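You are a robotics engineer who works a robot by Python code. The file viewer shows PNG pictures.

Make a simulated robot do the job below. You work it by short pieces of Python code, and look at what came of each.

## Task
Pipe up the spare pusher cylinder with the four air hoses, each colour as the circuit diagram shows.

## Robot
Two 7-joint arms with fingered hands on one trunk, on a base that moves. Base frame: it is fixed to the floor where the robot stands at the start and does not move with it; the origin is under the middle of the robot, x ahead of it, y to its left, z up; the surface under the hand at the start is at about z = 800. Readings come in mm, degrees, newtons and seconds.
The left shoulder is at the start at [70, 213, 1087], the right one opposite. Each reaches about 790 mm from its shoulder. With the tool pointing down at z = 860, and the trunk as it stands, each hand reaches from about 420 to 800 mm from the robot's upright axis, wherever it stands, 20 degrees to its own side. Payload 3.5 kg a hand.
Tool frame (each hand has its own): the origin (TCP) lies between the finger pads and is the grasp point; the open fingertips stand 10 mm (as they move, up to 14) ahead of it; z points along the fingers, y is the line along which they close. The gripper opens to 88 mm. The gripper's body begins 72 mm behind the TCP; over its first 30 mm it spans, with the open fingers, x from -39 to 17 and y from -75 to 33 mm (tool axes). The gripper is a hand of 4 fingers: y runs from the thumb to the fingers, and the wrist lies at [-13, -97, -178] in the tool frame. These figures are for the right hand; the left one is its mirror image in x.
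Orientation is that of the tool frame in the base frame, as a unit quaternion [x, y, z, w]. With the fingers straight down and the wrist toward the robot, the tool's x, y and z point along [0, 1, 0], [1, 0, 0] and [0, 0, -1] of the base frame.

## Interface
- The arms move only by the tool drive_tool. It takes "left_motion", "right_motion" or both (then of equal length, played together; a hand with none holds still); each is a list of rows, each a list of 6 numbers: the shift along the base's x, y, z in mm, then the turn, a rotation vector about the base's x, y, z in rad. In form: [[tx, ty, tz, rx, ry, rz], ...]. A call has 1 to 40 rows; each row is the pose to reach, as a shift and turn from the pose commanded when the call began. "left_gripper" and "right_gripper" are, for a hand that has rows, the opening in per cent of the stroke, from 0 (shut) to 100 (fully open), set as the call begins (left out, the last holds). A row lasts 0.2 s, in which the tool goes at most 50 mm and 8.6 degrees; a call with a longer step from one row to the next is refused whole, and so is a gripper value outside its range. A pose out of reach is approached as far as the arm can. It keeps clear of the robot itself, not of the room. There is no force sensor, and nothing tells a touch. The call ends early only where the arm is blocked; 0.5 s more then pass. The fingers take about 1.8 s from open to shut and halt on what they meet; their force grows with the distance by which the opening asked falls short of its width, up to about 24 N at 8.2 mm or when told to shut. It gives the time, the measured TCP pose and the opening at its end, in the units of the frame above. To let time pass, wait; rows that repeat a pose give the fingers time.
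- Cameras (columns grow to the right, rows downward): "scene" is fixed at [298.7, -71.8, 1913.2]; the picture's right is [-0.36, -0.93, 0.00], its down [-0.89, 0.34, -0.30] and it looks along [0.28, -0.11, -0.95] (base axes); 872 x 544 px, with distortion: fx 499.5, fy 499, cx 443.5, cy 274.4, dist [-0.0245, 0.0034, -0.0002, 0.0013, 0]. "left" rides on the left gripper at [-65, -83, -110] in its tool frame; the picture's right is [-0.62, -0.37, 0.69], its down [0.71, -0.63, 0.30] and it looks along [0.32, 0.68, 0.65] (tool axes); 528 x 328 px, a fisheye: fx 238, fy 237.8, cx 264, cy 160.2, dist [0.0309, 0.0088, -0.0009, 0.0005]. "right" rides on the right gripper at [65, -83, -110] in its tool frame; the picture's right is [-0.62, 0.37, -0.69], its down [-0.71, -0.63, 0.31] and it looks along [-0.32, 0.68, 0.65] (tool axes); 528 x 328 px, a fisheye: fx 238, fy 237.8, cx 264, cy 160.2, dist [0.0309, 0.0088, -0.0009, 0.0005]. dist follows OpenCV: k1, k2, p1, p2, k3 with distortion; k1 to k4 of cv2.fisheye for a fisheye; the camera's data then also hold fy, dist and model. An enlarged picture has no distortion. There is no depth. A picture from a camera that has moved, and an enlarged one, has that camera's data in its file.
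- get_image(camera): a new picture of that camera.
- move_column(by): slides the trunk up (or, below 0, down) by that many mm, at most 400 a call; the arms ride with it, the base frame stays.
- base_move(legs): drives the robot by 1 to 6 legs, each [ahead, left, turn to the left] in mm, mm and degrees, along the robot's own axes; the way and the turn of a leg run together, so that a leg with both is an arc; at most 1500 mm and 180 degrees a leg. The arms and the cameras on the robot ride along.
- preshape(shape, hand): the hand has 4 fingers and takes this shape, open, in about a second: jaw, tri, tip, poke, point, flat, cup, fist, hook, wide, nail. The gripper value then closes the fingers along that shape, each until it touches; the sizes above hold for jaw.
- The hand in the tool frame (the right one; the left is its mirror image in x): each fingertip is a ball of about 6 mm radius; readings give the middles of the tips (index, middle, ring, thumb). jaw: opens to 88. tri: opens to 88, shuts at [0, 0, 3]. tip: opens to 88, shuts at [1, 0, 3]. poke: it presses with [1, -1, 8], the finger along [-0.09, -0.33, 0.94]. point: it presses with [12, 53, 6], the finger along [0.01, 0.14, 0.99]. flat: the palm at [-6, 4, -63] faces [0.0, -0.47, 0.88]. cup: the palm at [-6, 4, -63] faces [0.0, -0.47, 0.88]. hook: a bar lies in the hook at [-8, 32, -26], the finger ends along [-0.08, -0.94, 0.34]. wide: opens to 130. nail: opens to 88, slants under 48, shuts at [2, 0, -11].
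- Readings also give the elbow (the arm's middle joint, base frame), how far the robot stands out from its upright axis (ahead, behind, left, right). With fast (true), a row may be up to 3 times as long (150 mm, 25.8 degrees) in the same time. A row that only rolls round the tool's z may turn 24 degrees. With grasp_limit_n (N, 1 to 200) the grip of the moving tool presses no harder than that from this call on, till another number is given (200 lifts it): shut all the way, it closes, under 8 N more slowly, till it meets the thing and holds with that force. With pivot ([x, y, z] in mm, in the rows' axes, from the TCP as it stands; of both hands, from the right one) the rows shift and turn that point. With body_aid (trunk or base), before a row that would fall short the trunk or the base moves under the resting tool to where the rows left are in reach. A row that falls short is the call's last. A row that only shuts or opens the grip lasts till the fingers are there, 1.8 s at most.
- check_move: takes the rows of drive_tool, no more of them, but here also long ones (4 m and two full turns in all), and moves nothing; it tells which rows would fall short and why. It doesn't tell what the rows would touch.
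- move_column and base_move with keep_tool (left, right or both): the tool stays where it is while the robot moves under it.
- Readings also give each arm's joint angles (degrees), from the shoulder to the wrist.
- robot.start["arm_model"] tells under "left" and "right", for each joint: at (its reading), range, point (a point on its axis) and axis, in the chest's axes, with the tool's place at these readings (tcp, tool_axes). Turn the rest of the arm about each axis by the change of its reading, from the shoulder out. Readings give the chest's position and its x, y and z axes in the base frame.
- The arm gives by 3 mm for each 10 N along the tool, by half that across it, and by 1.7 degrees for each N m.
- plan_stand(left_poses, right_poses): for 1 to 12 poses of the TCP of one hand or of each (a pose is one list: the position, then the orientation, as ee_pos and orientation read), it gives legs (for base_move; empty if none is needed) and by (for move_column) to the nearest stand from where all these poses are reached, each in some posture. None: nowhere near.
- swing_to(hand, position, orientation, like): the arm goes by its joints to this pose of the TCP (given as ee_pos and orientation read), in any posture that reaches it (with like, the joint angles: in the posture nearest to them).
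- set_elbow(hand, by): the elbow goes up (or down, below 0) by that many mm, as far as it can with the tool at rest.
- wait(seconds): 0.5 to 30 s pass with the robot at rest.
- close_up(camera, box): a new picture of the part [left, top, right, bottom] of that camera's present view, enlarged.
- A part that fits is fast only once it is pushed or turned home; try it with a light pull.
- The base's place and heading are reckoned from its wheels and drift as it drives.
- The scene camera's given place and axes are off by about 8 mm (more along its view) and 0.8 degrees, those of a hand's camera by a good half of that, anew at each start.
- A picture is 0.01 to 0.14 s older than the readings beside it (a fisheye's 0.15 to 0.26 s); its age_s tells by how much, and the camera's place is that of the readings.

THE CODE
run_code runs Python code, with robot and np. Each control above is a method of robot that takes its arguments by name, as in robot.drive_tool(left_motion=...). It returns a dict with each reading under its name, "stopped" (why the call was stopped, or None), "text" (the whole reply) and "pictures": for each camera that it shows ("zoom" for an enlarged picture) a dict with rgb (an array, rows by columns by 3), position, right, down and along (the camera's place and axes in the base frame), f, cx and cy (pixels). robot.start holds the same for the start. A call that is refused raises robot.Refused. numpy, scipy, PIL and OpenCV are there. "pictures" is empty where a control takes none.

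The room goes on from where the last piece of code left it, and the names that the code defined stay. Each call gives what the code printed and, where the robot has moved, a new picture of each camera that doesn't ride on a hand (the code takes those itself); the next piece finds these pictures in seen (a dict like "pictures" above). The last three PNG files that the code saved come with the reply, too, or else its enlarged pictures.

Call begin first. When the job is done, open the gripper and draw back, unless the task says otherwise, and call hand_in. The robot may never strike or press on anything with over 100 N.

Request:
begin()

```text
The code runs in /workdir/runs/start0.
time_s: 0.0
left_ee_pos: [509.7, 212.3, 1110.3]
left_orientation: [0.707, 0.707, -0.001, -0.001]
left_opening: 87.8
left_shape: jaw
left_fingertips: [[-4.8, 48.4, 2.3], [9.1, 50.7, 3.2], [22.9, 50.2, -0.2], [-0.4, -50.5, 0.7]]
left_joint angles: [162.2, 30.7, 39.7, 103.8, 53.8, -22.0, -23.2]
left_elbow: [173.2, 348.1, 1330.2]
right_ee_pos: [492.4, -270.9, 1096.5]
right_orientation: [0.708, 0.707, 0.0, 0.0]
right_opening: 87.5
right_shape: jaw
right_fingertips: [[5.3, 49.7, 2.0], [-9.3, 50.3, 3.4], [-22.4, 50.1, 0.2], [0.5, -49.9, 1.3]]
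right_joint angles: [162.1, 44.5, 43.2, 107.0, 63.4, -17.3, -33.5]
right_elbow: [156.6, -409.2, 1292.1]
trunk travel left (down, up): [-650.0, 190.0]
robot x, y, heading: [0.8, -1.6, 0.1]
stands out: [574.0, 265.0, 423.0, 484.0]
chest position: [2.0, -0.2, 1087.0]
chest axes: [[1.0, 0.0, -0.0025], [0.0, 1.0, 0.0003], [0.0025, -0.0003, 1.0]]
at 0 s; pictures: scene
```

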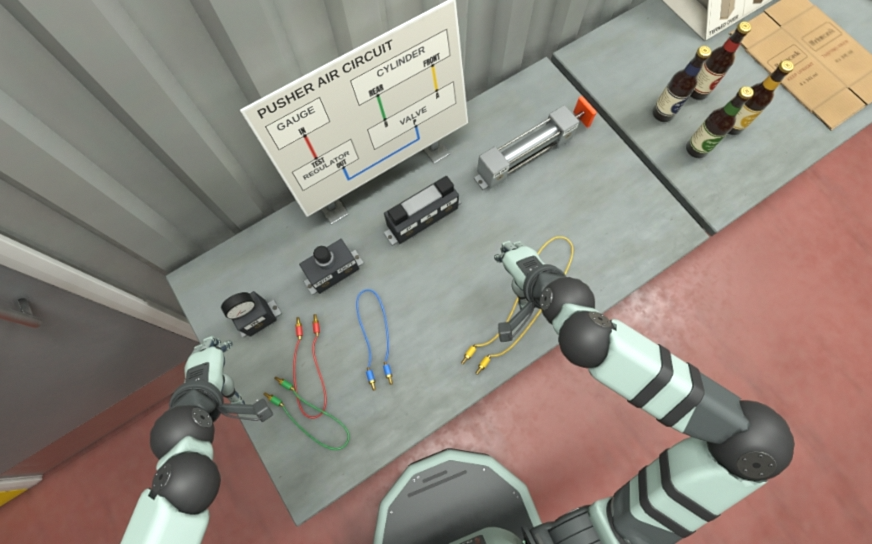

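```python
from PIL import Image
import cv2, json
def save(p,name):
    Image.fromarray(p['rgb']).save(name)
r=robot.close_up(camera='scene',box=[230,0,490,225]); save(r['pictures']['zoom'],'a.png')
r=robot.close_up(camera='scene',box=[200,220,420,460]); save(r['pictures']['zoom'],'b.png')
r=robot.close_up(camera='scene',box=[370,80,610,260]); save(r['pictures']['zoom'],'c.png')
print({k:(v if k!='rgb' else v.shape) for k,v in r['pictures']['zoom'].items()})
print(robot.start.keys())
print(robot.start['arm_model'])
```

```text
{'position': array([ 298.7,  -71.8, 1913.2]), 'right': array([-0.3615, -0.9324,  0.    ]), 'down': array([-0.8881,  0.3443, -0.3047]), 'along': array([ 0.2841, -0.1101, -0.9525]), 'f': 1502.3, 'cx': 295.6, 'cy': 588.3, 'age_s': 0.044, 'rgb': (545, 872, 3)}
dict_keys(['stopped', 'text', 'time_s', 'left_ee_pos', 'left_orientation', 'left_opening', 'left_shape', 'left_fingertips', 'left_joint angles', 'left_elbow', 'right_ee_pos', 'right_orientation', 'right_opening', 'right_shape', 'right_fingertips', 'right_joint angles', 'right_elbow', 'trunk travel left (down, up)', 'robot x, y, heading', 'stands out', 'chest position', 'chest axes', 'pictures', 'arm_model'])
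{'left': {'at': [162.19, 30.72, 39.68, 103.82, 53.82, -21.99, -23.18], 'range': [[-66.0, 170.0], [-23.0, 147.0], [-147.0, 147.0], [2.0, 144.0], [-84.0, 84.0], [-115.0, 115.0], [-172.0, 172.0]], 'point': [[67.3, 145.7, 0.3], [67.3, 213.2, 0.3], [90.4, 258.5, 72.8], [168.3, 348.2, 244.2], [346.7, 213.6, 241.0], [407.1, 224.2, 202.7], [440.3, 224.2, 158.9]], 'axis': [[0.0, -1.0, 0.0003], [-0.9528, 0.0001, 0.3035], [-0.2609, -0.5111, -0.8189], [0.4891, 0.6614, -0.5686], [0.4522, 0.3652, 0.8137], [0.3134, -0.9192, 0.2384], [-0.605, 0.0003, 0.7962]], 'slides': [False, False, False, False, False, False, False], 'tcp': [504.7, 211.6, 25.3], 'tool_axes': [[0.0, 1.0, -0.0003], [1.0, 0.0, 0.004], [0.004, -0.0003, -1.0]]}, 'right': {'at': [162.09, 44.49, 43.19, 107.03, 63.38, -17.28, -33.49], 'range': [[-66.0, 170.0], [-23.0, 147.0], [-147.0, 147.0], [2.0, 144.0], [-84.0, 84.0], [-115.0, 115.0], [-172.0, 172.0]], 'point': [[67.3, -145.1, 0.4], [67.3, -212.6, 0.4], [86.5, -274.6, 60.6], [155.8, -405.2, 207.7], [332.9, -271.5, 234.0], [388.9, -283.3, 189.9], [422.2, -283.4, 146.1]], 'axis': [[0.0, -1.0, 0.0003], [0.9523, -0.0001, -0.305], [0.2176, -0.7006, 0.6796], [-0.496, 0.5203, 0.6952], [-0.4543, 0.5269, -0.7184], [-0.4394, -0.834, -0.3338], [0.6051, -0.0002, -0.7962]], 'slides': [False, False, False, False, False, False, False], 'tcp': [486.6, -270.8, 12.4], 'tool_axes': [[0.0001, 1.0, -0.0001], [1.0, -0.0001, 0.0041], [0.0041, -0.0001, -1.0]]}}
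at 0 s; pictures: a.png, b.png, c.png
```

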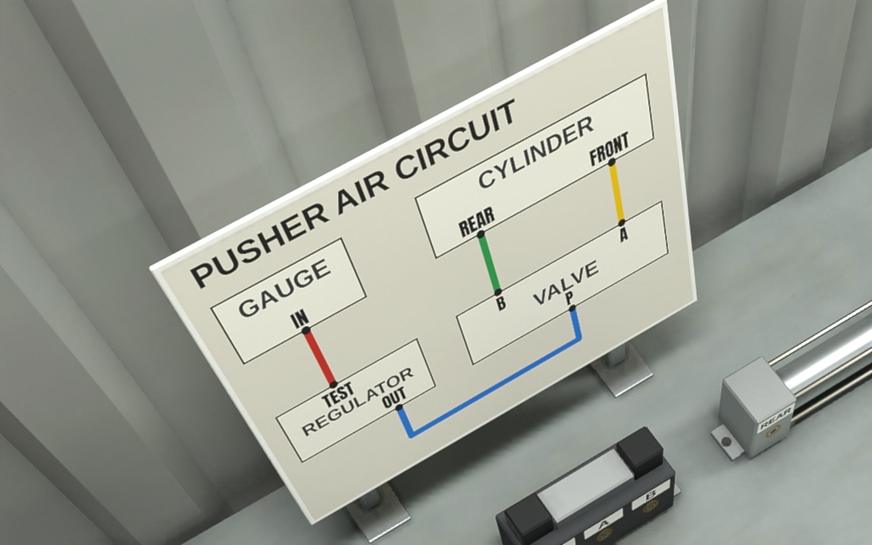

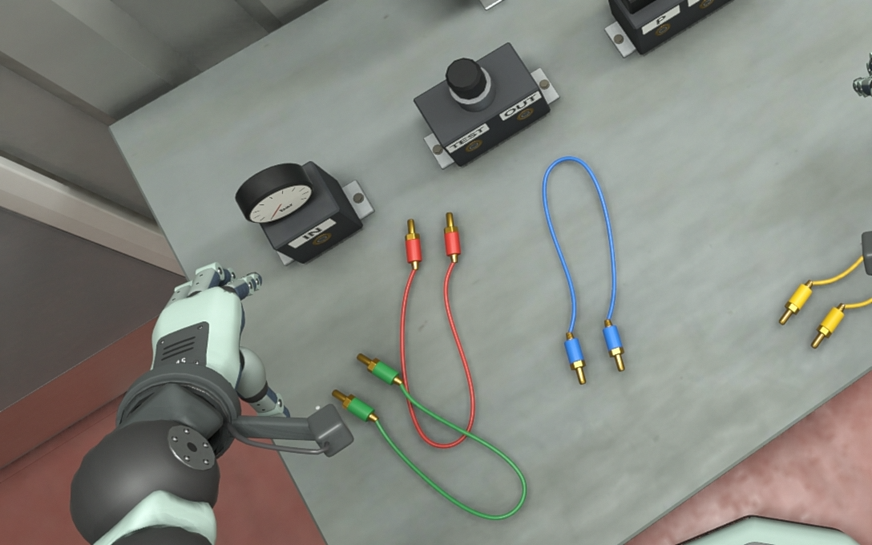

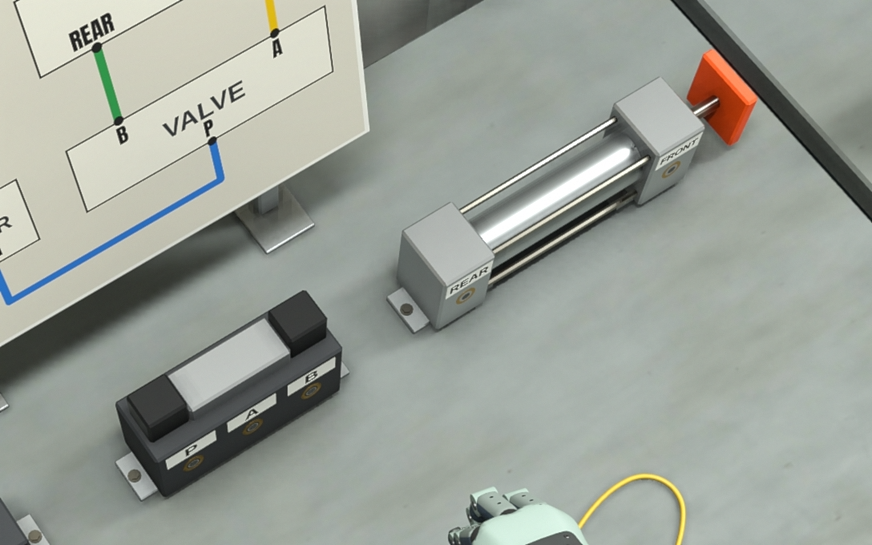

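```python
from scipy.spatial.transform import Rotation as Rot
np.set_printoptions(precision=2,suppress=True,linewidth=150)
def ray(p,u,v):
    if 'dist' in p and p['dist'] is not None:
        K=np.array([[p['f'],0,p['cx']],[0,p.get('fy',p['f']),p['cy']],[0,0,1.]])
        pts=np.array([[[u,v]]],float)
        if 'fish' in str(p.get('model','')):
            n=cv2.fisheye.undistortPoints(pts,K,np.array(p['dist'],float)[:4])[0,0]
        else:
            n=cv2.undistortPoints(pts,K,np.array(p['dist'],float))[0,0]
    else:
        n=[(u-p['cx'])/p['f'],(v-p['cy'])/p['f']]
    d=n[0]*np.array(p['right'])+n[1]*np.array(p['down'])+np.array(p['along'])
    return np.array(p['position'],float),d/np.linalg.norm(d)
def onz(p,u,v,z):
    o,d=ray(p,u,v); return o+d*(z-o[2])/d[2]
def proj(p,X):
    X=np.array(X,float)-p['position']
    c=np.array([X@p['right'],X@p['down'],X@p['along']])
    if 'dist' in p and p['dist'] is not None:
        K=np.array([[p['f'],0,p['cx']],[0,p.get('fy',p['f']),p['cy']],[0,0,1.]])
        if 'fish' in str(p.get('model','')):
            return cv2.fisheye.projectPoints(c.reshape(1,1,3),np.zeros(3),np.zeros(3),K,np.array(p['dist'],float)[:4])[0][0,0]
        return cv2.projectPoints(c.reshape(1,1,3),np.zeros(3),np.zeros(3),K,np.array(p['dist'],float))[0][0,0]
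    return np.array([p['cx']+p['f']*c[0]/c[2],p['cy']+p['f']*c[1]/c[2]])
def tri(rays):
    A=np.zeros((3,3));b=np.zeros(3)
    for o,d in rays:
        M=np.eye(3)-np.outer(d,d);A+=M;b+=M@o
    X=np.linalg.solve(A,b)
    return X,[round(float(np.linalg.norm(np.cross(X-o,d))),2) for o,d in rays]
S0=robot.start['pictures']['scene']
print({k:(v if k!='rgb' else v.shape) for k,v in S0.items()})
for n,uv in dict(corner_near=(297,523),corner_far=(167,273),corner_nr=(711,235),corner_fr=(549,57),red1=(299,328),red2=(316,325),blue1=(371,378),blue2=(388,372),g1=(286,384),g2=(274,400),y1=(470,353),y2=(484,364),gauge=(252,335),reg=(316,293),reg2=(358,270),val=(398,243),val2=(459,208),cyl=(490,187),cyl2=(573,139)).items():
    print(n,onz(S0,*uv,800))
rl=robot.get_image(camera='left');save(rl['pictures']['left'],'a.png')
rr=robot.get_image(camera='right');save(rr['pictures']['right'],'b.png')
print({k:(v if k!='rgb' else v.shape) for k,v in rr['pictures']['right'].items()})
print(rr['text'])
```

```text
{'position': array([ 298.7,  -71.8, 1913.2]), 'right': array([-0.36, -0.93,  0.  ]), 'down': array([-0.89,  0.34, -0.3 ]), 'along': array([ 0.28, -0.11, -0.95]), 'f': 499.5, 'cx': 443.5, 'cy': 274.4, 'fy': 499.0, 'dist': array([-0.02,  0.  , -0.  ,  0.  ,  0.  ]), 'model': 'radial', 'age_s': 0.044, 'rgb': (544, 872, 3)}
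corner_near [243.07 269.85 800.  ]
corner_far [870.22 407.83 800.  ]
corner_nr [ 490.6  -838.25  800.  ]
corner_fr [1109.03 -694.82  800.  ]
red1 [630.11 151.55 800.  ]
red2 [622.82 113.39 800.  ]
blue1 [465.19  34.73 800.  ]
blue2 [464.07  -4.51 800.  ]
g1 [519.98 213.54 800.  ]
g2 [496.28 247.52 800.  ]
y1 [ 437.72 -188.95  800.  ]
y2 [ 403.89 -208.66  800.  ]
gauge [653.05 255.94 800.  ]
reg [695.33  91.5  800.  ]
reg2 [713.48 -17.09 800.  ]
val [ 743.55 -127.6   800.  ]
val2 [ 776.11 -297.44  800.  ]
cyl [ 801.49 -390.31  800.  ]
cyl2 [ 851.43 -642.67  800.  ]
{'position': array([ 409.1, -205.1, 1206.8]), 'right': array([ 0.37, -0.62,  0.69]), 'down': array([-0.63, -0.71, -0.3 ]), 'along': array([ 0.68, -0.32, -0.66]), 'f': 238.0, 'cx': 264.0, 'cy': 160.2, 'fy': 237.8, 'dist': array([ 0.03,  0.01, -0.  ,  0.  ]), 'model': 'fisheye', 'age_s': 0.215, 'rgb': (328, 528, 3)}
taken
at 0 s; pictures: a.png, b.png
```

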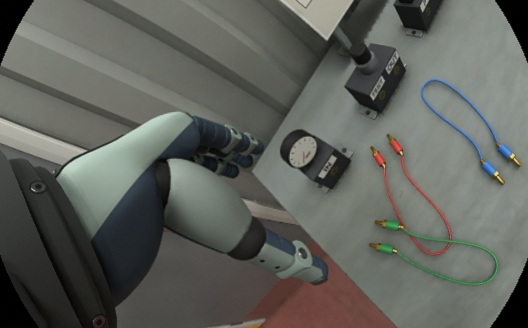

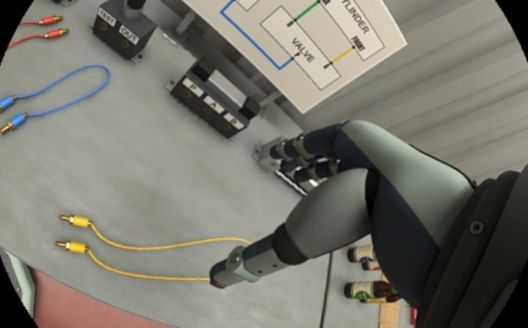

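```python
import time
def zoom(cam,box,name=None):
    r=robot.close_up(camera=cam,box=[float(b) for b in box]); p=r['pictures']['zoom']
    if name: save(p,name)
    return p
Z1=zoom('left',[270,40,430,200],'a.png')
Z2=zoom('right',[150,40,310,180],'b.png')
Z3=zoom('scene',[215,225,375,350],'c.png')
for p in (Z1,Z2,Z3): print({k:(v if k!='rgb' else v.shape) for k,v in p.items()})
```

```text
{'position': array([ 426.4,  143.8, 1219.3]), 'right': array([-0.37, -0.62, -0.69]), 'down': array([-0.63,  0.71, -0.3 ]), 'along': array([ 0.68,  0.33, -0.65]), 'f': 602.0, 'cx': -15.6, 'cy': 401.1, 'age_s': 0.182, 'rgb': (528, 528, 3)}
{'position': array([ 409.1, -205.1, 1206.8]), 'right': array([ 0.37, -0.62,  0.69]), 'down': array([-0.63, -0.71, -0.3 ]), 'along': array([ 0.68, -0.32, -0.66]), 'f': 681.7, 'cx': 383.1, 'cy': 435.5, 'age_s': 0.215, 'rgb': (528, 528, 3)}
{'position': array([ 298.7,  -71.8, 1913.2]), 'right': array([-0.36, -0.93,  0.  ]), 'down': array([-0.89,  0.34, -0.3 ]), 'along': array([ 0.28, -0.11, -0.95]), 'f': 2160.0, 'cx': 1082.0, 'cy': 215.1, 'age_s': 0.044, 'rgb': (545, 872, 3)}
at 0 s; pictures: a.png, b.png, c.png
```

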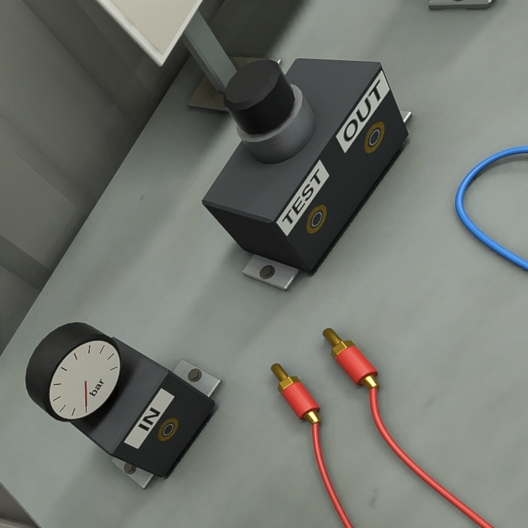

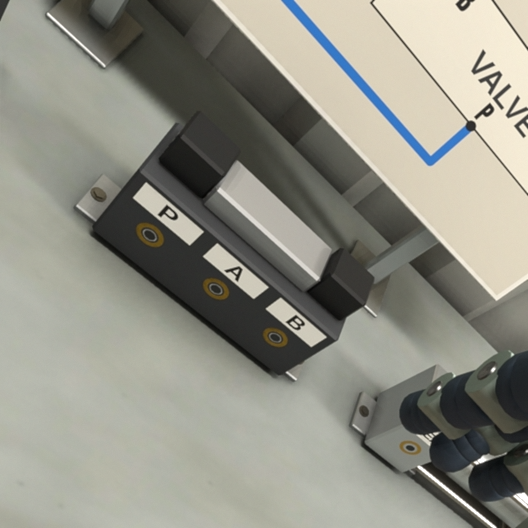

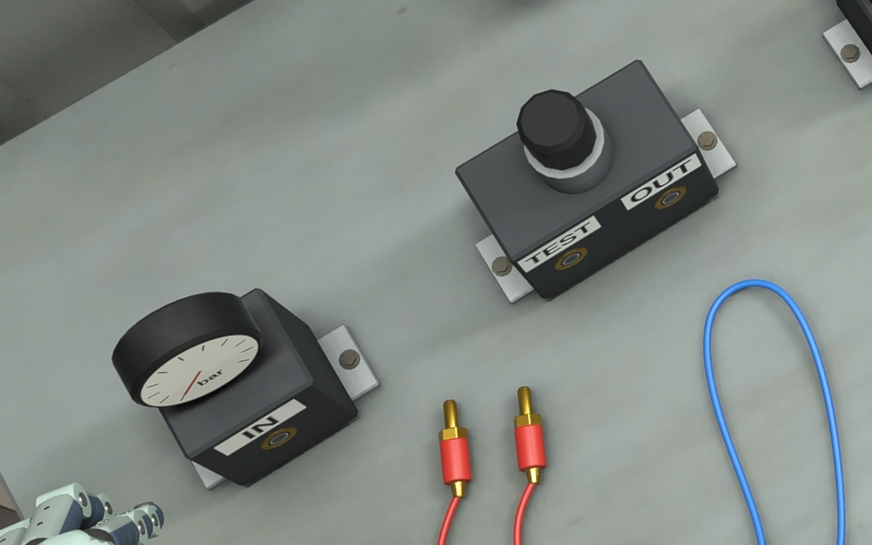

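```python
for n,a,b in [('IN',(169,429),(279,437)),('TEST',(316,218),(571,258)),('OUT',(374,137),(671,197)),('boltG',(194,374),(349,359)),('boltR',(266,271),(501,266)),('tip1',(276,366),(450,402)),('tip2',(327,331),(524,389))]:
    print(n,tri([ray(Z1,*a),ray(Z3,*b)]))
Z4=zoom('scene',[370,80,610,260])
for n,a,b in [('P',(150,235),(194,462)),('A',(216,288),(252,426)),('B',(275,337),(311,391)),('REAR',(410,447),(465,295)),('bolt',(98,194),(134,476))]:
    print(n,tri([ray(Z2,*a),ray(Z4,*b)]))
print(onz(Z4,672,170,835))
for uv in [(450,402),(451,428),(453,438),(457,482),(459,496),(440,460),(470,458),(444,415),(457,415)]: print(uv,onz(Z3,*uv,807))
```

```text
IN (array([646.92, 215.28, 862.55]), [3.31, 3.31])
TEST (array([684.19,  55.94, 859.35]), [1.83, 1.83])
OUT (array([698.24,  -1.14, 855.89]), [1.74, 1.74])
boltG (array([683.02, 180.1 , 833.62]), [2.71, 2.71])
boltR (array([703.97,  94.57, 829.95]), [2.1, 2.1])
tip1 (array([642.13, 138.77, 834.57]), [2.03, 2.03])
tip2 (array([635.86, 102.53, 833.07]), [1.34, 1.34])
P (array([ 739.76, -160.44,  847.94]), [1.41, 1.41])
A (array([ 750.62, -212.29,  850.08]), [1.51, 1.51])
B (array([ 760.54, -264.68,  852.02]), [1.12, 1.12])
REAR (array([ 793.92, -407.63,  851.88]), [0.15, 0.15])
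bolt (array([ 760.23, -115.56,  813.91]), [2.02, 2.02])
[ 846.47 -618.04  835.  ]
(450, 402) [652.45 145.75 807.  ]
(451, 428) [638.9  149.11 807.  ]
(453, 438) [633.42 149.62 807.  ]
(457, 482) [610.36 154.14 807.  ]
(459, 496) [602.95 155.21 807.  ]
(440, 460) [624.66 159.14 807.  ]
(470, 458) [620.05 144.33 807.  ]
(444, 415) [646.89 150.6  807.  ]
(457, 415) [644.43 144.27 807.  ]
at 0 s; pictures: 010_zoom.png
```

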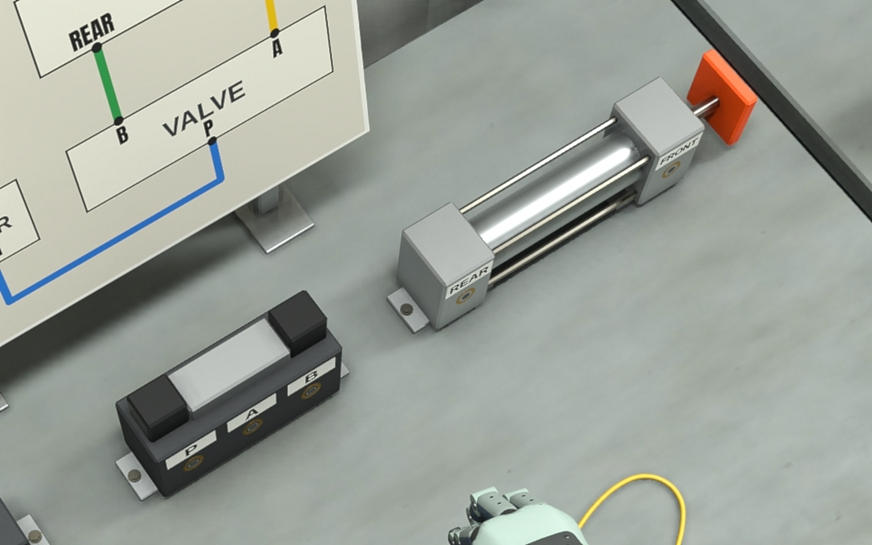

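```python
ST={'r':robot.start}
def upd(r):
    if 'left_ee_pos' in r: ST['r']=r
    return r
def pose(h):
    r=ST['r']; return np.array(r[h+'_ee_pos'],float),Rot.from_quat(r[h+'_orientation'])
def Rh(h,yaw,tilt=0,roll=0):
    a=np.radians(yaw); f=np.array([np.cos(a),np.sin(a),0]); Z=np.array([0,0,1.]); l=np.cross(Z,f)
    x=-f if h=='right' else f
    R=Rot.from_matrix(np.c_[x,np.cross(-Z,x),-Z])
    return Rot.from_rotvec(f*np.radians(roll))*Rot.from_rotvec(-l*np.radians(tilt))*R
def rows_to(h,way,step=35,astep=7,start=None):
    p0,R0=start if start else pose(h); rows=[]; pa,Ra=p0,R0
    for pb,Rb in way:
        pb=pa if pb is None else np.array(pb,float); Rb=Ra if Rb is None else Rb
        rv=(Rb*Ra.inv()).as_rotvec()
        n=max(1,int(np.ceil(max(np.linalg.norm(pb-pa)/step,np.degrees(np.linalg.norm(rv))/astep))))
        for i in range(1,n+1):
            p=pa+(pb-pa)*i/n; R=Rot.from_rotvec(rv*i/n)*Ra
            rows.append([float(v) for v in np.r_[p-p0,(R*R0.inv()).as_rotvec()]])
        pa,Ra=pb,Rb
    return rows
def grip(h,pct,n=1,**kw):
    r=upd(robot.drive_tool(**{h+'_motion':[[0]*6]*n,h+'_gripper':pct},**kw)); return r
def show(h):
    r=ST['r']; print(h,r[h+'_ee_pos'],r[h+'_orientation'],'open',r[h+'_opening'],'q',r[h+'_joint angles'],'elb',r[h+'_elbow'],'stopped',r['stopped'])
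t0=time.time()
for sh in ['tri','tip','jaw']:
    upd(robot.preshape(shape=sh,hand='right'))
    for pct in [50,17]:
        r=grip('right',pct); print(sh,pct,r['right_opening'],r['right_fingertips'])
    zoom('right',[130,60,400,328],{'tri':'a.png','tip':'b.png','jaw':'c.png'}[sh])
print(time.time()-t0); print(r['text'])
```

```text
tri 50 43.6 [[6.9, 27.1, 3.7], [-6.9, 28.9, 3.0], [-20.2, -5.7, -46.7], [-0.2, -29.2, 2.2]]
tri 17 14.3 [[6.7, 13.3, 3.4], [-6.9, 13.3, 3.5], [-22.0, -6.5, -46.9], [0.1, -12.8, 2.2]]
tip 50 42.7 [[0.2, 28.8, 3.2], [-7.3, -2.9, -40.7], [-21.0, -5.7, -46.7], [-0.7, -28.6, 2.5]]
tip 17 16.2 [[0.7, 7.7, 0.9], [-6.5, -3.7, -40.8], [-20.8, -5.3, -47.6], [0.7, -7.7, 0.9]]
jaw 50 42.0 [[5.3, 28.3, 3.5], [-8.7, 27.3, 2.6], [-23.5, 27.9, 0.3], [-0.3, -26.6, 2.8]]
jaw 17 14.3 [[5.5, 11.9, 2.6], [-9.0, 13.3, 4.2], [-22.8, 13.5, -0.2], [-0.5, -11.9, 1.9]]
10.93282437324524
time_s: 13.6
left_ee_pos: [509.9, 212.3, 1110.7]
left_orientation: [0.707, 0.707, -0.001, -0.001]
left_opening: 87.8
left_shape: jaw
left_fingertips: [[-4.8, 48.4, 2.3], [9.1, 50.7, 3.2], [22.9, 50.2, -0.2], [-0.4, -50.5, 0.7]]
left_joint angles: [162.2, 30.6, 39.7, 103.6, 53.8, -22.1, -23.3]
left_elbow: [172.2, 346.0, 1330.3]
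right_ee_pos: [490.8, -271.1, 1096.1]
right_orientation: [0.708, 0.707, 0.0, 0.0]
right_opening: 14.3
right_shape: jaw
right_fingertips: [[5.5, 11.9, 2.6], [-9.0, 13.3, 4.2], [-22.8, 13.5, -0.2], [-0.5, -11.9, 1.9]]
right_joint angles: [162.3, 44.5, 43.3, 107.2, 63.5, -17.4, -33.3]
right_elbow: [159.7, -406.9, 1295.0]
right joints allow a turn about the tool's z of: [100.0, -140.0]
trunk travel left (down, up): [-650.0, 190.0]
robot x, y, heading: [0.8, -1.6, 0.1]
stands out: [575.0, 265.0, 423.0, 484.0]
chest position: [2.0, -0.2, 1087.0]
chest axes: [[1.0, 0.0, -0.0025], [0.0, 1.0, 0.0003], [0.0025, -0.0003, 1.0]]
at 14 s; pictures: scene, a.png, b.png, c.png
```

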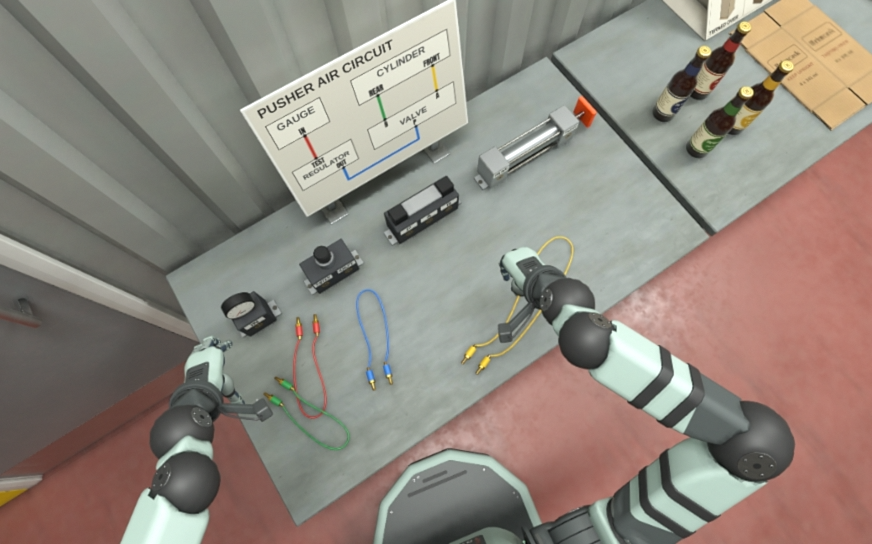

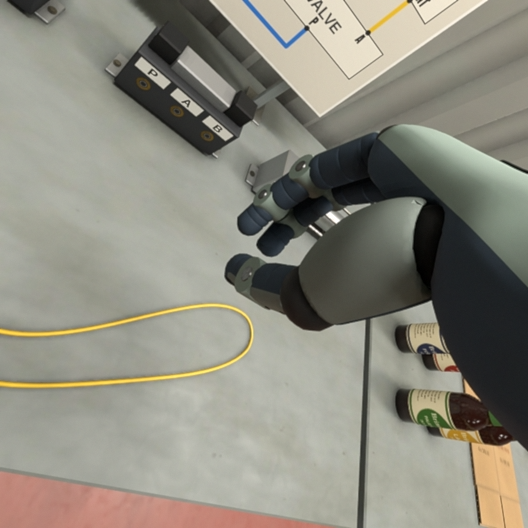

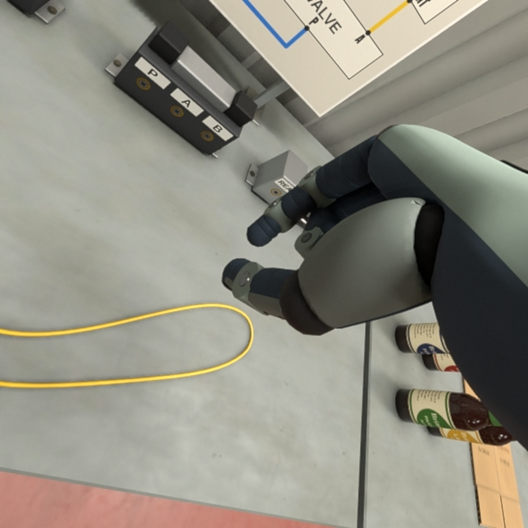

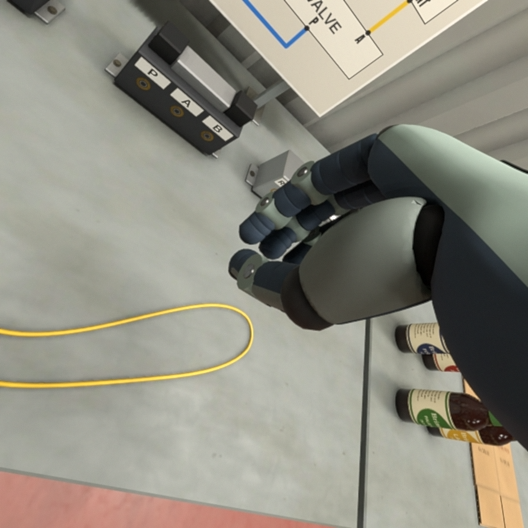

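```python
from scipy.optimize import least_squares
AM=robot.start['arm_model']
def fk(h,q,pts=False):
    m=AM[h]; R=np.eye(3); t=np.zeros(3); P=[]
    for i in range(7):
        a=np.array(m['axis'][i]); a=a/np.linalg.norm(a); p=np.array(m['point'][i])
        P.append(R@p+t)
        Ri=Rot.from_rotvec(a*np.radians(q[i]-m['at'][i])).as_matrix()
        t=R@(p-Ri@p)+t; R=R@Ri
    T=R@np.array(m['tcp'])+t; Rt=R@np.array(m['tool_axes']).T
    return (T,Rt,P) if pts else (T,Rt)
def ik(h,p,R,chest,q0=None,margin=4):
    # chest=(x,y,z,heading)
    Rc=Rot.from_euler('z',chest[3],degrees=True).as_matrix()
    pl=Rc.T@(np.array(p)-chest[:3]); Rl=Rc.T@R.as_matrix()
    rg=np.array(AM[h]['range']); lo=rg[:,0]+margin; hi=rg[:,1]-margin
    q0=np.clip(np.array(AM[h]['at'] if q0 is None else q0,float),lo+.1,hi-.1)
    def res(q):
        T,Rt=fk(h,q); return np.r_[T-pl,200*Rot.from_matrix(Rt@Rl.T).as_rotvec(),0.003*(q-q0)]
    s=least_squares(res,q0,bounds=(lo,hi),max_nfev=60)
    return s.x,np.linalg.norm(s.fun[:6])
def Rx(yaw,tilt=0,roll=0,h='right'):
    # plug direction (tool +x for right, -x for left) at this yaw; tilt>0: fingers point forward
    a=np.radians(yaw); f=np.array([np.cos(a),np.sin(a),0]); Z=np.array([0,0,1.]); l=np.cross(Z,f)
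    x=f if h=='right' else -f
    R=Rot.from_matrix(np.c_[x,np.cross(-Z,x),-Z])
    return Rot.from_rotvec(f*np.radians(roll))*Rot.from_rotvec(-l*np.radians(tilt))*R
PORT=dict(IN=[650,218,850],TEST=[686,58,850],OUT=[699,0,850],P=[740,-160,850],A=[751,-212,850],B=[761,-265,850],REAR=[794,-408,850],FRONT=[838,-610,850])
nn=np.array([np.cos(np.radians(12.3)),np.sin(np.radians(12.3)),0]); tt=np.array([-nn[1],nn[0],0])
for k,v in PORT.items():
    p=np.array(v)-20*nn
    print(k, round(np.dot(v,nn)),round(np.dot(v,tt)), robot.plan_stand(right_poses=[list(map(float,np.r_[p,Rx(12.3).as_quat()]))])['text'])
for z in (150,250,350):
    print(z,[onz(S0,*uv,z)[:2] for uv in [(450,450),(490,455),(410,465),(378,510),(525,485),(540,520)]])
zoom('scene',[330,400,620,544],'a.png')
```

```text
IN 682 75 legs: [[0.0, 75.0, 0.0], [0.0, 0.0, 60.0]]
by: 0.0
TEST 683 -89 legs: [[0.0, 0.0, 60.0]]
by: 0.0
OUT 683 -149 legs: [[0.0, 0.0, 60.0]]
by: 0.0
P 689 -314 legs: [[0.0, 0.0, 60.0]]
by: 0.0
A 689 -367 legs: [[75.0, -150.0, 0.0], [0.0, 0.0, 30.0]]
by: 0.0
B 687 -421 legs: [[75.0, -150.0, 0.0], [0.0, 0.0, 30.0]]
by: 0.0
REAR 689 -568 legs: [[75.0, -150.0, 0.0], [0.0, 0.0, 60.0]]
by: 0.0
FRONT 689 -775 legs: [[150.0, -450.0, 0.0], [0.0, 0.0, 30.0]]
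by: 0.0
150 [array([242.01, -72.75]), array([ 179.12, -191.18]), array([245.79,  68.21]), array([153.93, 212.36]), array([  51.47, -262.01]), array([ -62.44, -264.31])]
250 [array([245.22, -72.7 ]), array([ 185.9 , -184.41]), array([248.79,  60.26]), array([162.15, 196.25]), array([  65.5 , -251.22]), array([ -41.96, -253.39])]
350 [array([248.44, -72.64]), array([ 192.68, -177.64]), array([251.79,  52.32]), array([170.36, 180.13]), array([  79.52, -240.43]), array([ -21.48, -242.48])]
at 14 s; pictures: scene, a.png
```

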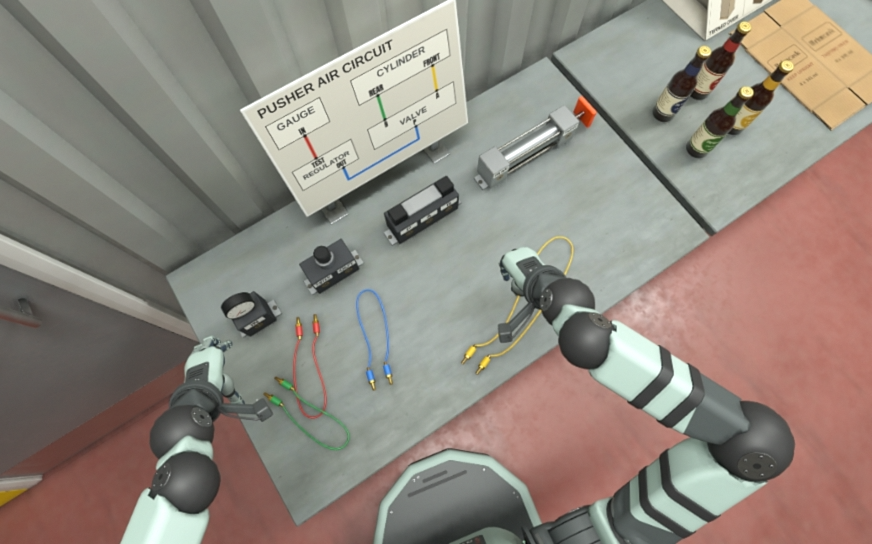

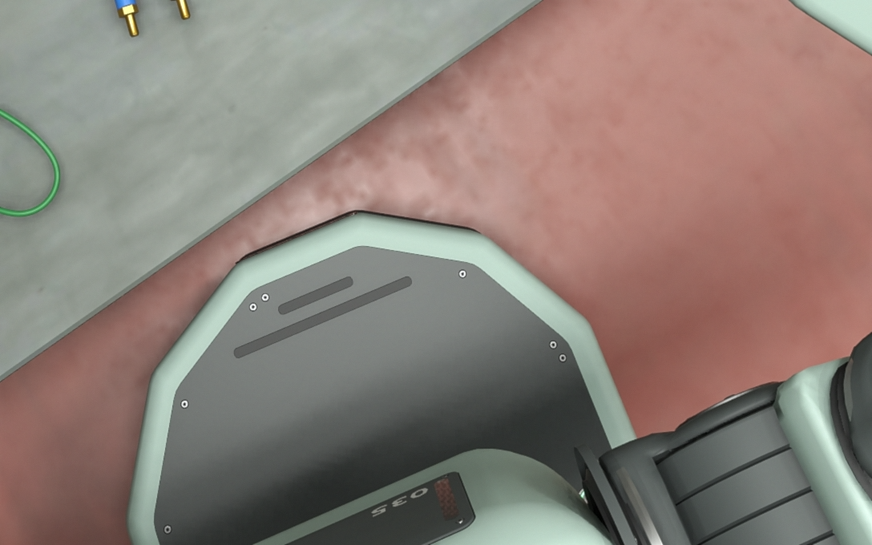

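```python
def go(h,way,step=35,astep=7,hold=1,check=True,**kw):
    if isinstance(way,tuple): way=[way]
    rows=rows_to(h,way,step,astep); rows+= [rows[-1]]*hold
    assert len(rows)<=40,len(rows)
    if check:
        c=robot.check_move(**{h+'_motion':rows})
        if 'short' in c['text'].lower() and 'no row' not in c['text'].lower() and 'none' not in c['text'].lower():
            print('CHECK:',c['text']); raise RuntimeError('unreachable')
    r=upd(robot.drive_tool(**{h+'_motion':rows},**kw))
    if r['stopped']: print('STOPPED',r['stopped'])
    return r
c=robot.check_move(right_motion=rows_to('right',[([520,-250,1050],Rx(110))])); print(c['text']); print(c.keys())
c=robot.check_move(right_motion=rows_to('right',[([900,-250,1050],Rx(110))])); print(c['text']); print({k:v for k,v in c.items() if k!='text'})
```

```text
every row is in reach
right fingertips at the last pose, as now bent (base frame): [[530.0, -241.0, 1048.0], [535.0, -254.0, 1047.0], [541.0, -267.0, 1051.0], [509.0, -254.0, 1049.0]]
dict_keys(['stopped', 'text', 'every row is in reach', 'right fingertips at the last pose, as now bent (base frame)', 'pictures'])
right hand would fall short: row 8, 9, 10, 11, 12 (row 8: the arm is stretched; short by 36.0 mm and 2.0 degrees; no clear posture reaches the last pose from here; it does with the base 200.0 mm ahead and 0.0 to the left and the trunk moved by 150.0; with body_aid the robot looks for a place from which the rows are in reach)
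right fingertips at the last pose, as now bent (base frame): [[910.0, -241.0, 1048.0], [915.0, -254.0, 1047.0], [921.0, -267.0, 1051.0], [889.0, -254.0, 1049.0]]
{'stopped': None, 'right hand would fall short': 'row 8, 9, 10, 11, 12 (row 8: the arm is stretched; short by 36.0 mm and 2.0 degrees; no clear posture reaches the last pose from here; it does with the base 200.0 mm ahead and 0.0 to the left and the trunk moved by 150.0; with body_aid the robot looks for a place from which the rows are in reach)', 'right fingertips at the last pose, as now bent (base frame)': [[910.0, -241.0, 1048.0], [915.0, -254.0, 1047.0], [921.0, -267.0, 1051.0], [889.0, -254.0, 1049.0]], 'pictures': {}}
at 14 s; pictures: scene
```

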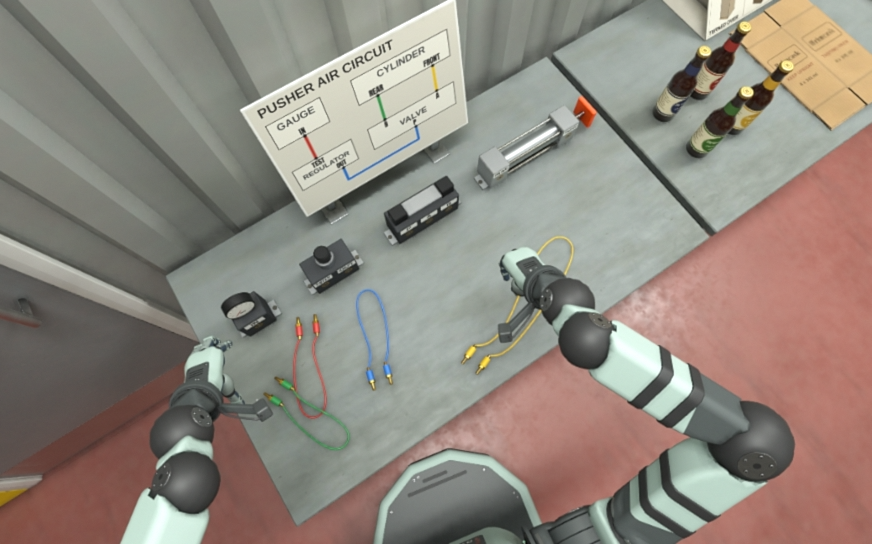

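```python
def go(h,way,step=35,astep=7,hold=1,check=True,**kw):
    if isinstance(way,tuple): way=[way]
    rows=rows_to(h,way,step,astep); rows+= [rows[-1]]*hold
    assert len(rows)<=40,len(rows)
    if check:
        c=robot.check_move(**{h+'_motion':rows})
        if 'every row is in reach' not in c['text']:
            print('CHECK:',c['text']); raise RuntimeError('unreachable')
    r=upd(robot.drive_tool(**{h+'_motion':rows},**kw))
    if r['stopped']: print('STOPPED',r['stopped'])
    return r
def img(cam):
    return robot.get_image(camera=cam)['pictures'][cam]
def zoom_at(cam,full,X,half=44,name=None):
    u,v=proj(full,X); H,W=full['rgb'].shape[:2]
    d=np.array(X)-full['position']
    if d@full['along']<0.35*np.linalg.norm(d) or not(10<u<W-10 and 10<v<H-10): return None
    u=np.clip(u,half,W-half); v=np.clip(v,half,H-half)
    return zoom(cam,[u-half,v-half,u+half,v+half],name)
VIEWS=[]
def capture(cam,names=None):
    upd(robot.wait(seconds=0.5))
    f=img(cam); V=dict(cam=cam,full=f,z={},pose=pose(cam) if cam!='scene' else None)
    for k in (names or PORT):
        z=zoom_at(cam,f,PORT[k])
        if z is not None: V['z'][k]=z
    VIEWS.append(V); return V
def sheet(ims,name,cols=3,size=None):
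    ims=[i if size is None else cv2.resize(i,size,interpolation=cv2.INTER_AREA) for i in ims]
    h=max(i.shape[0] for i in ims); w=max(i.shape[1] for i in ims); rows=(len(ims)+cols-1)//cols
    S=np.zeros((rows*h,cols*w,3),np.uint8)
    for k,i in enumerate(ims): S[(k//cols)*h:(k//cols)*h+i.shape[0],(k%cols)*w:(k%cols)*w+i.shape[1]]=i
    Image.fromarray(S).save(name)
upd(robot.preshape(shape='tri',hand='right')); grip('right',30)
t0=time.time()
for p,R in [([560,-330,980],Rx(110)),([600,-200,930],Rx(135)),([560,-100,930],Rx(120)),([600,-380,930],Rx(90))]:
    try:
        go('right',(p,R)); V=capture('right'); print(list(V['z'])); show('right')
    except RuntimeError as e: print(e)
print(time.time()-t0)
sheet([V['full']['rgb'] for V in VIEWS],'a.png',2)
sheet([z['rgb'] for z in VIEWS[1]['z'].values()],'b.png',3,(352,352))
```

```text
['P', 'A', 'B', 'REAR', 'FRONT']
right [561.1, -330.4, 981.7] [0.574, 0.819, -0.001, 0.001] open 25.9 q [142.5, 53.0, 37.2, 92.8, 43.0, -17.5, -66.7] elb [208.6, -436.6, 1225.8] stopped None
['TEST', 'OUT', 'P', 'A', 'B']
right [598.2, -198.4, 931.0] [0.382, 0.924, 0.004, -0.003] open 25.9 q [125.5, 37.2, 42.3, 84.3, 26.3, -26.0, -73.7] elb [283.7, -373.9, 1212.0] stopped None
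['TEST', 'OUT', 'P', 'A', 'B']
right [560.2, -100.9, 927.7] [0.498, 0.867, -0.003, -0.001] open 25.9 q [127.1, 29.0, 50.1, 100.5, 35.7, -3.3, -45.8] elb [297.1, -338.2, 1237.3] stopped None
['A', 'B', 'REAR', 'FRONT']
right [598.1, -381.9, 930.2] [0.707, 0.707, -0.002, -0.001] open 25.9 q [131.8, 50.4, 37.1, 84.0, 41.2, -7.6, -54.5] elb [237.4, -427.9, 1199.9] stopped None
23.039498567581177
at 25 s; pictures: scene, a.png, b.png
```

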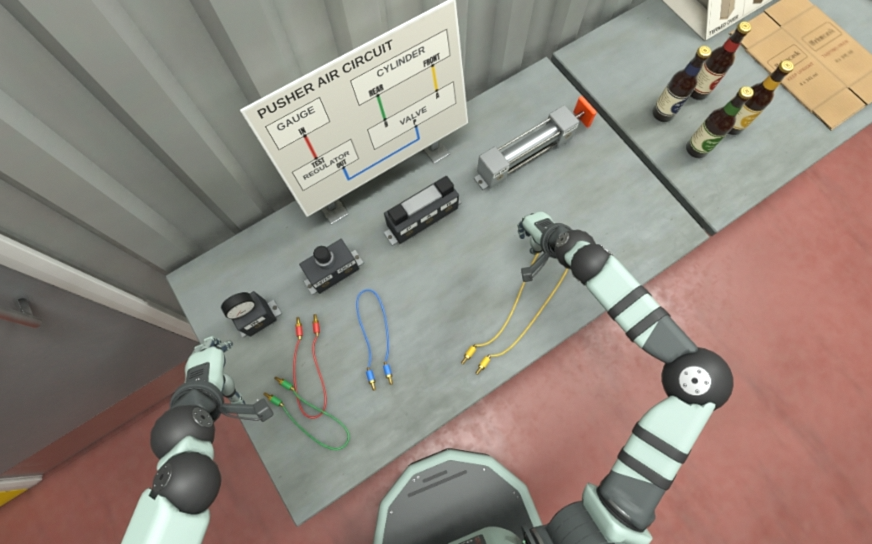

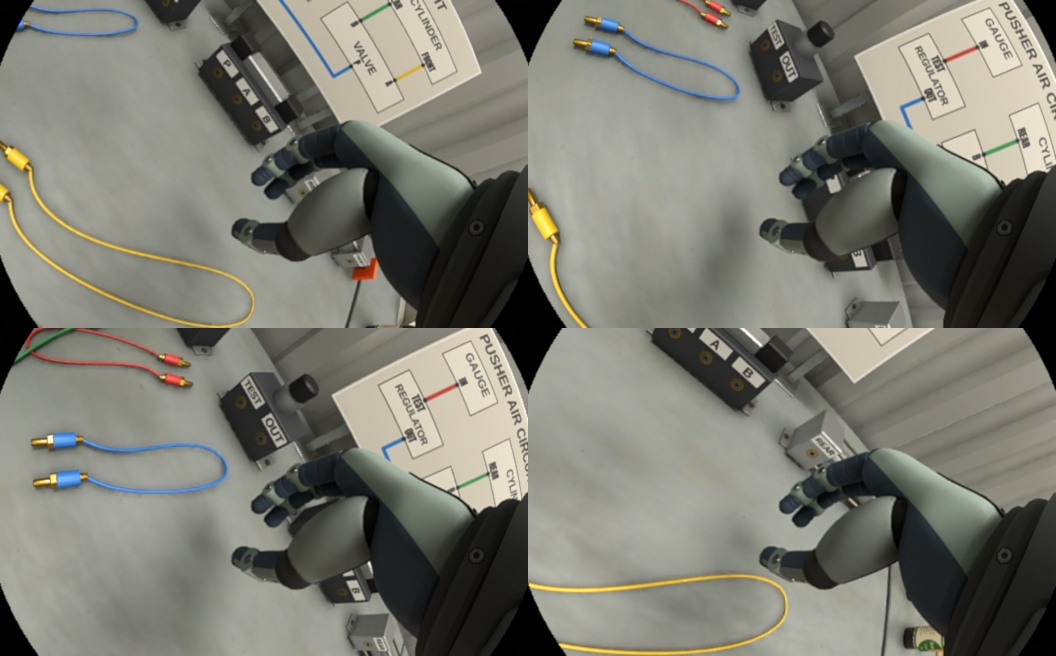

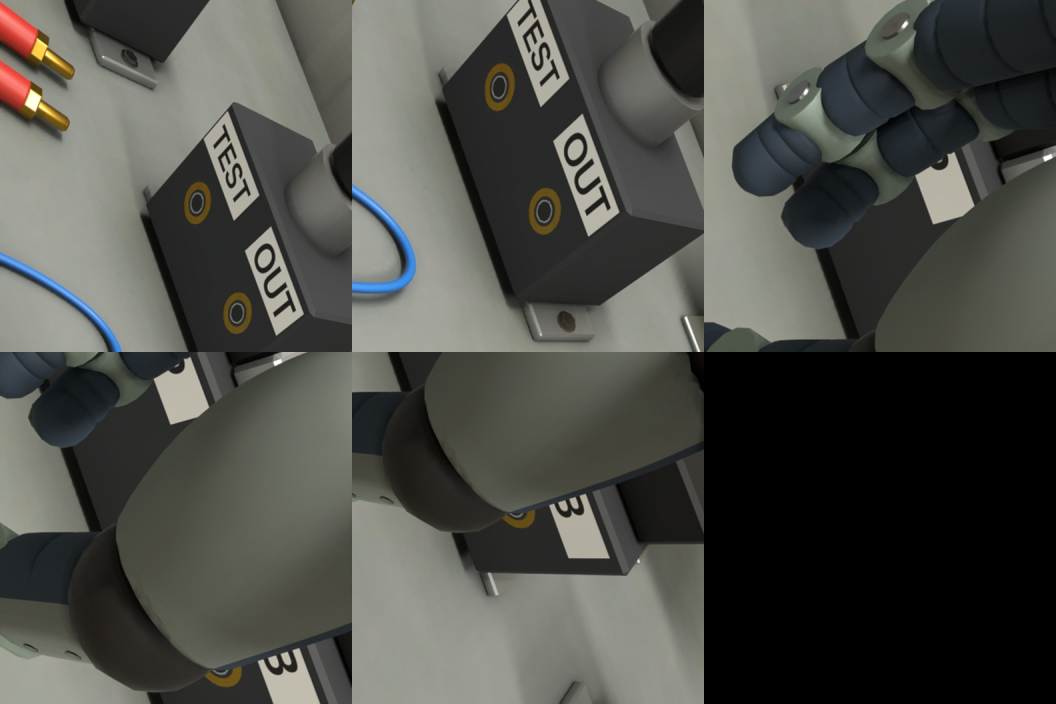

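```python
def Rs(yaw,pitch=0,side=0):
    # start-like orientation; pitch>0: fingers swing toward tool +y (camera looks more level); side: about tool y
    return Rx(yaw)*Rot.from_euler('x',-pitch,degrees=True)*Rot.from_euler('y',side,degrees=True)
t0=time.time()
for p,R in [([640,-480,930],Rs(85,20)),([640,-560,920],Rs(100,25,-15)),([600,-430,900],Rs(120,20,-10)),([620,-300,900],Rs(95,15,10)),([600,-250,900],Rs(65,0,0)),([560,-170,960],Rs(70,10,-20)),([580,-100,900],Rs(100,20,0)),([560,20,930],Rs(135,20,10)),([500,-60,1000],Rs(150,10,-15))]:
    try:
        go('right',(p,R)); V=capture('right'); print(list(V['z'])); show('right')
    except RuntimeError as e: print(e)
print(time.time()-t0)
sheet([V['full']['rgb'] for V in VIEWS[4:]],'a.png',3)
```

```text
['B', 'REAR', 'FRONT']
right [641.7, -477.0, 930.8] [0.726, 0.665, 0.117, 0.13] open 25.9 q [126.7, 61.3, 34.7, 77.8, 18.1, 1.9, -63.8] elb [210.4, -465.5, 1161.4] stopped None
['REAR', 'FRONT']
right [640.5, -561.3, 919.7] [0.644, 0.722, 0.087, 0.237] open 25.9 q [120.3, 63.9, 29.6, 64.2, -0.2, -8.8, -81.1] elb [206.2, -473.0, 1136.2] stopped None
['P', 'A', 'B', 'REAR', 'FRONT']
right [600.3, -427.8, 900.5] [0.503, 0.843, 0.102, 0.16] open 25.9 q [130.9, 66.5, 25.5, 84.0, 5.3, -15.8, -90.3] elb [185.9, -475.8, 1149.3] stopped None
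['OUT', 'P', 'A', 'B', 'REAR', 'FRONT']
right [620.0, -299.3, 899.4] [0.659, 0.736, 0.155, 0.024] open 25.9 q [123.9, 55.6, 38.1, 95.4, 16.5, 5.3, -53.1] elb [233.7, -445.7, 1170.8] stopped None
['P', 'A', 'B', 'REAR', 'FRONT']
right [602.5, -254.6, 900.0] [0.844, 0.536, 0.002, 0.0] open 25.9 q [124.4, 28.5, 44.1, 91.6, 57.3, 8.1, -5.6] elb [303.2, -333.8, 1221.2] stopped None
['P', 'A', 'B', 'REAR', 'FRONT']
right [558.5, -166.4, 960.2] [0.813, 0.548, -0.095, 0.171] open 25.9 q [135.1, -1.3, 41.1, 97.3, 71.4, -0.1, 9.7] elb [293.5, -186.3, 1278.6] stopped None
['TEST', 'OUT', 'P', 'A', 'B', 'REAR', 'FRONT']
right [579.8, -101.5, 899.3] [0.632, 0.755, 0.135, 0.109] open 25.9 q [128.5, 20.3, 35.7, 113.2, 25.0, 35.2, -19.0] elb [304.9, -300.7, 1244.1] stopped None
['IN', 'TEST', 'OUT']
right [560.4, 19.0, 930.2] [0.359, 0.913, 0.193, -0.01] open 25.9 q [123.7, 21.0, 38.4, 100.2, -5.3, 2.2, -48.4] elb [315.4, -301.8, 1224.6] stopped None
['IN', 'TEST', 'OUT', 'P']
right [499.8, -61.0, 999.6] [0.271, 0.95, 0.049, 0.148] open 25.9 q [150.7, 25.3, 32.2, 119.4, 7.7, -0.7, -60.4] elb [225.4, -327.4, 1317.7] stopped None
50.13165783882141
at 45 s; pictures: scene, a.png
```

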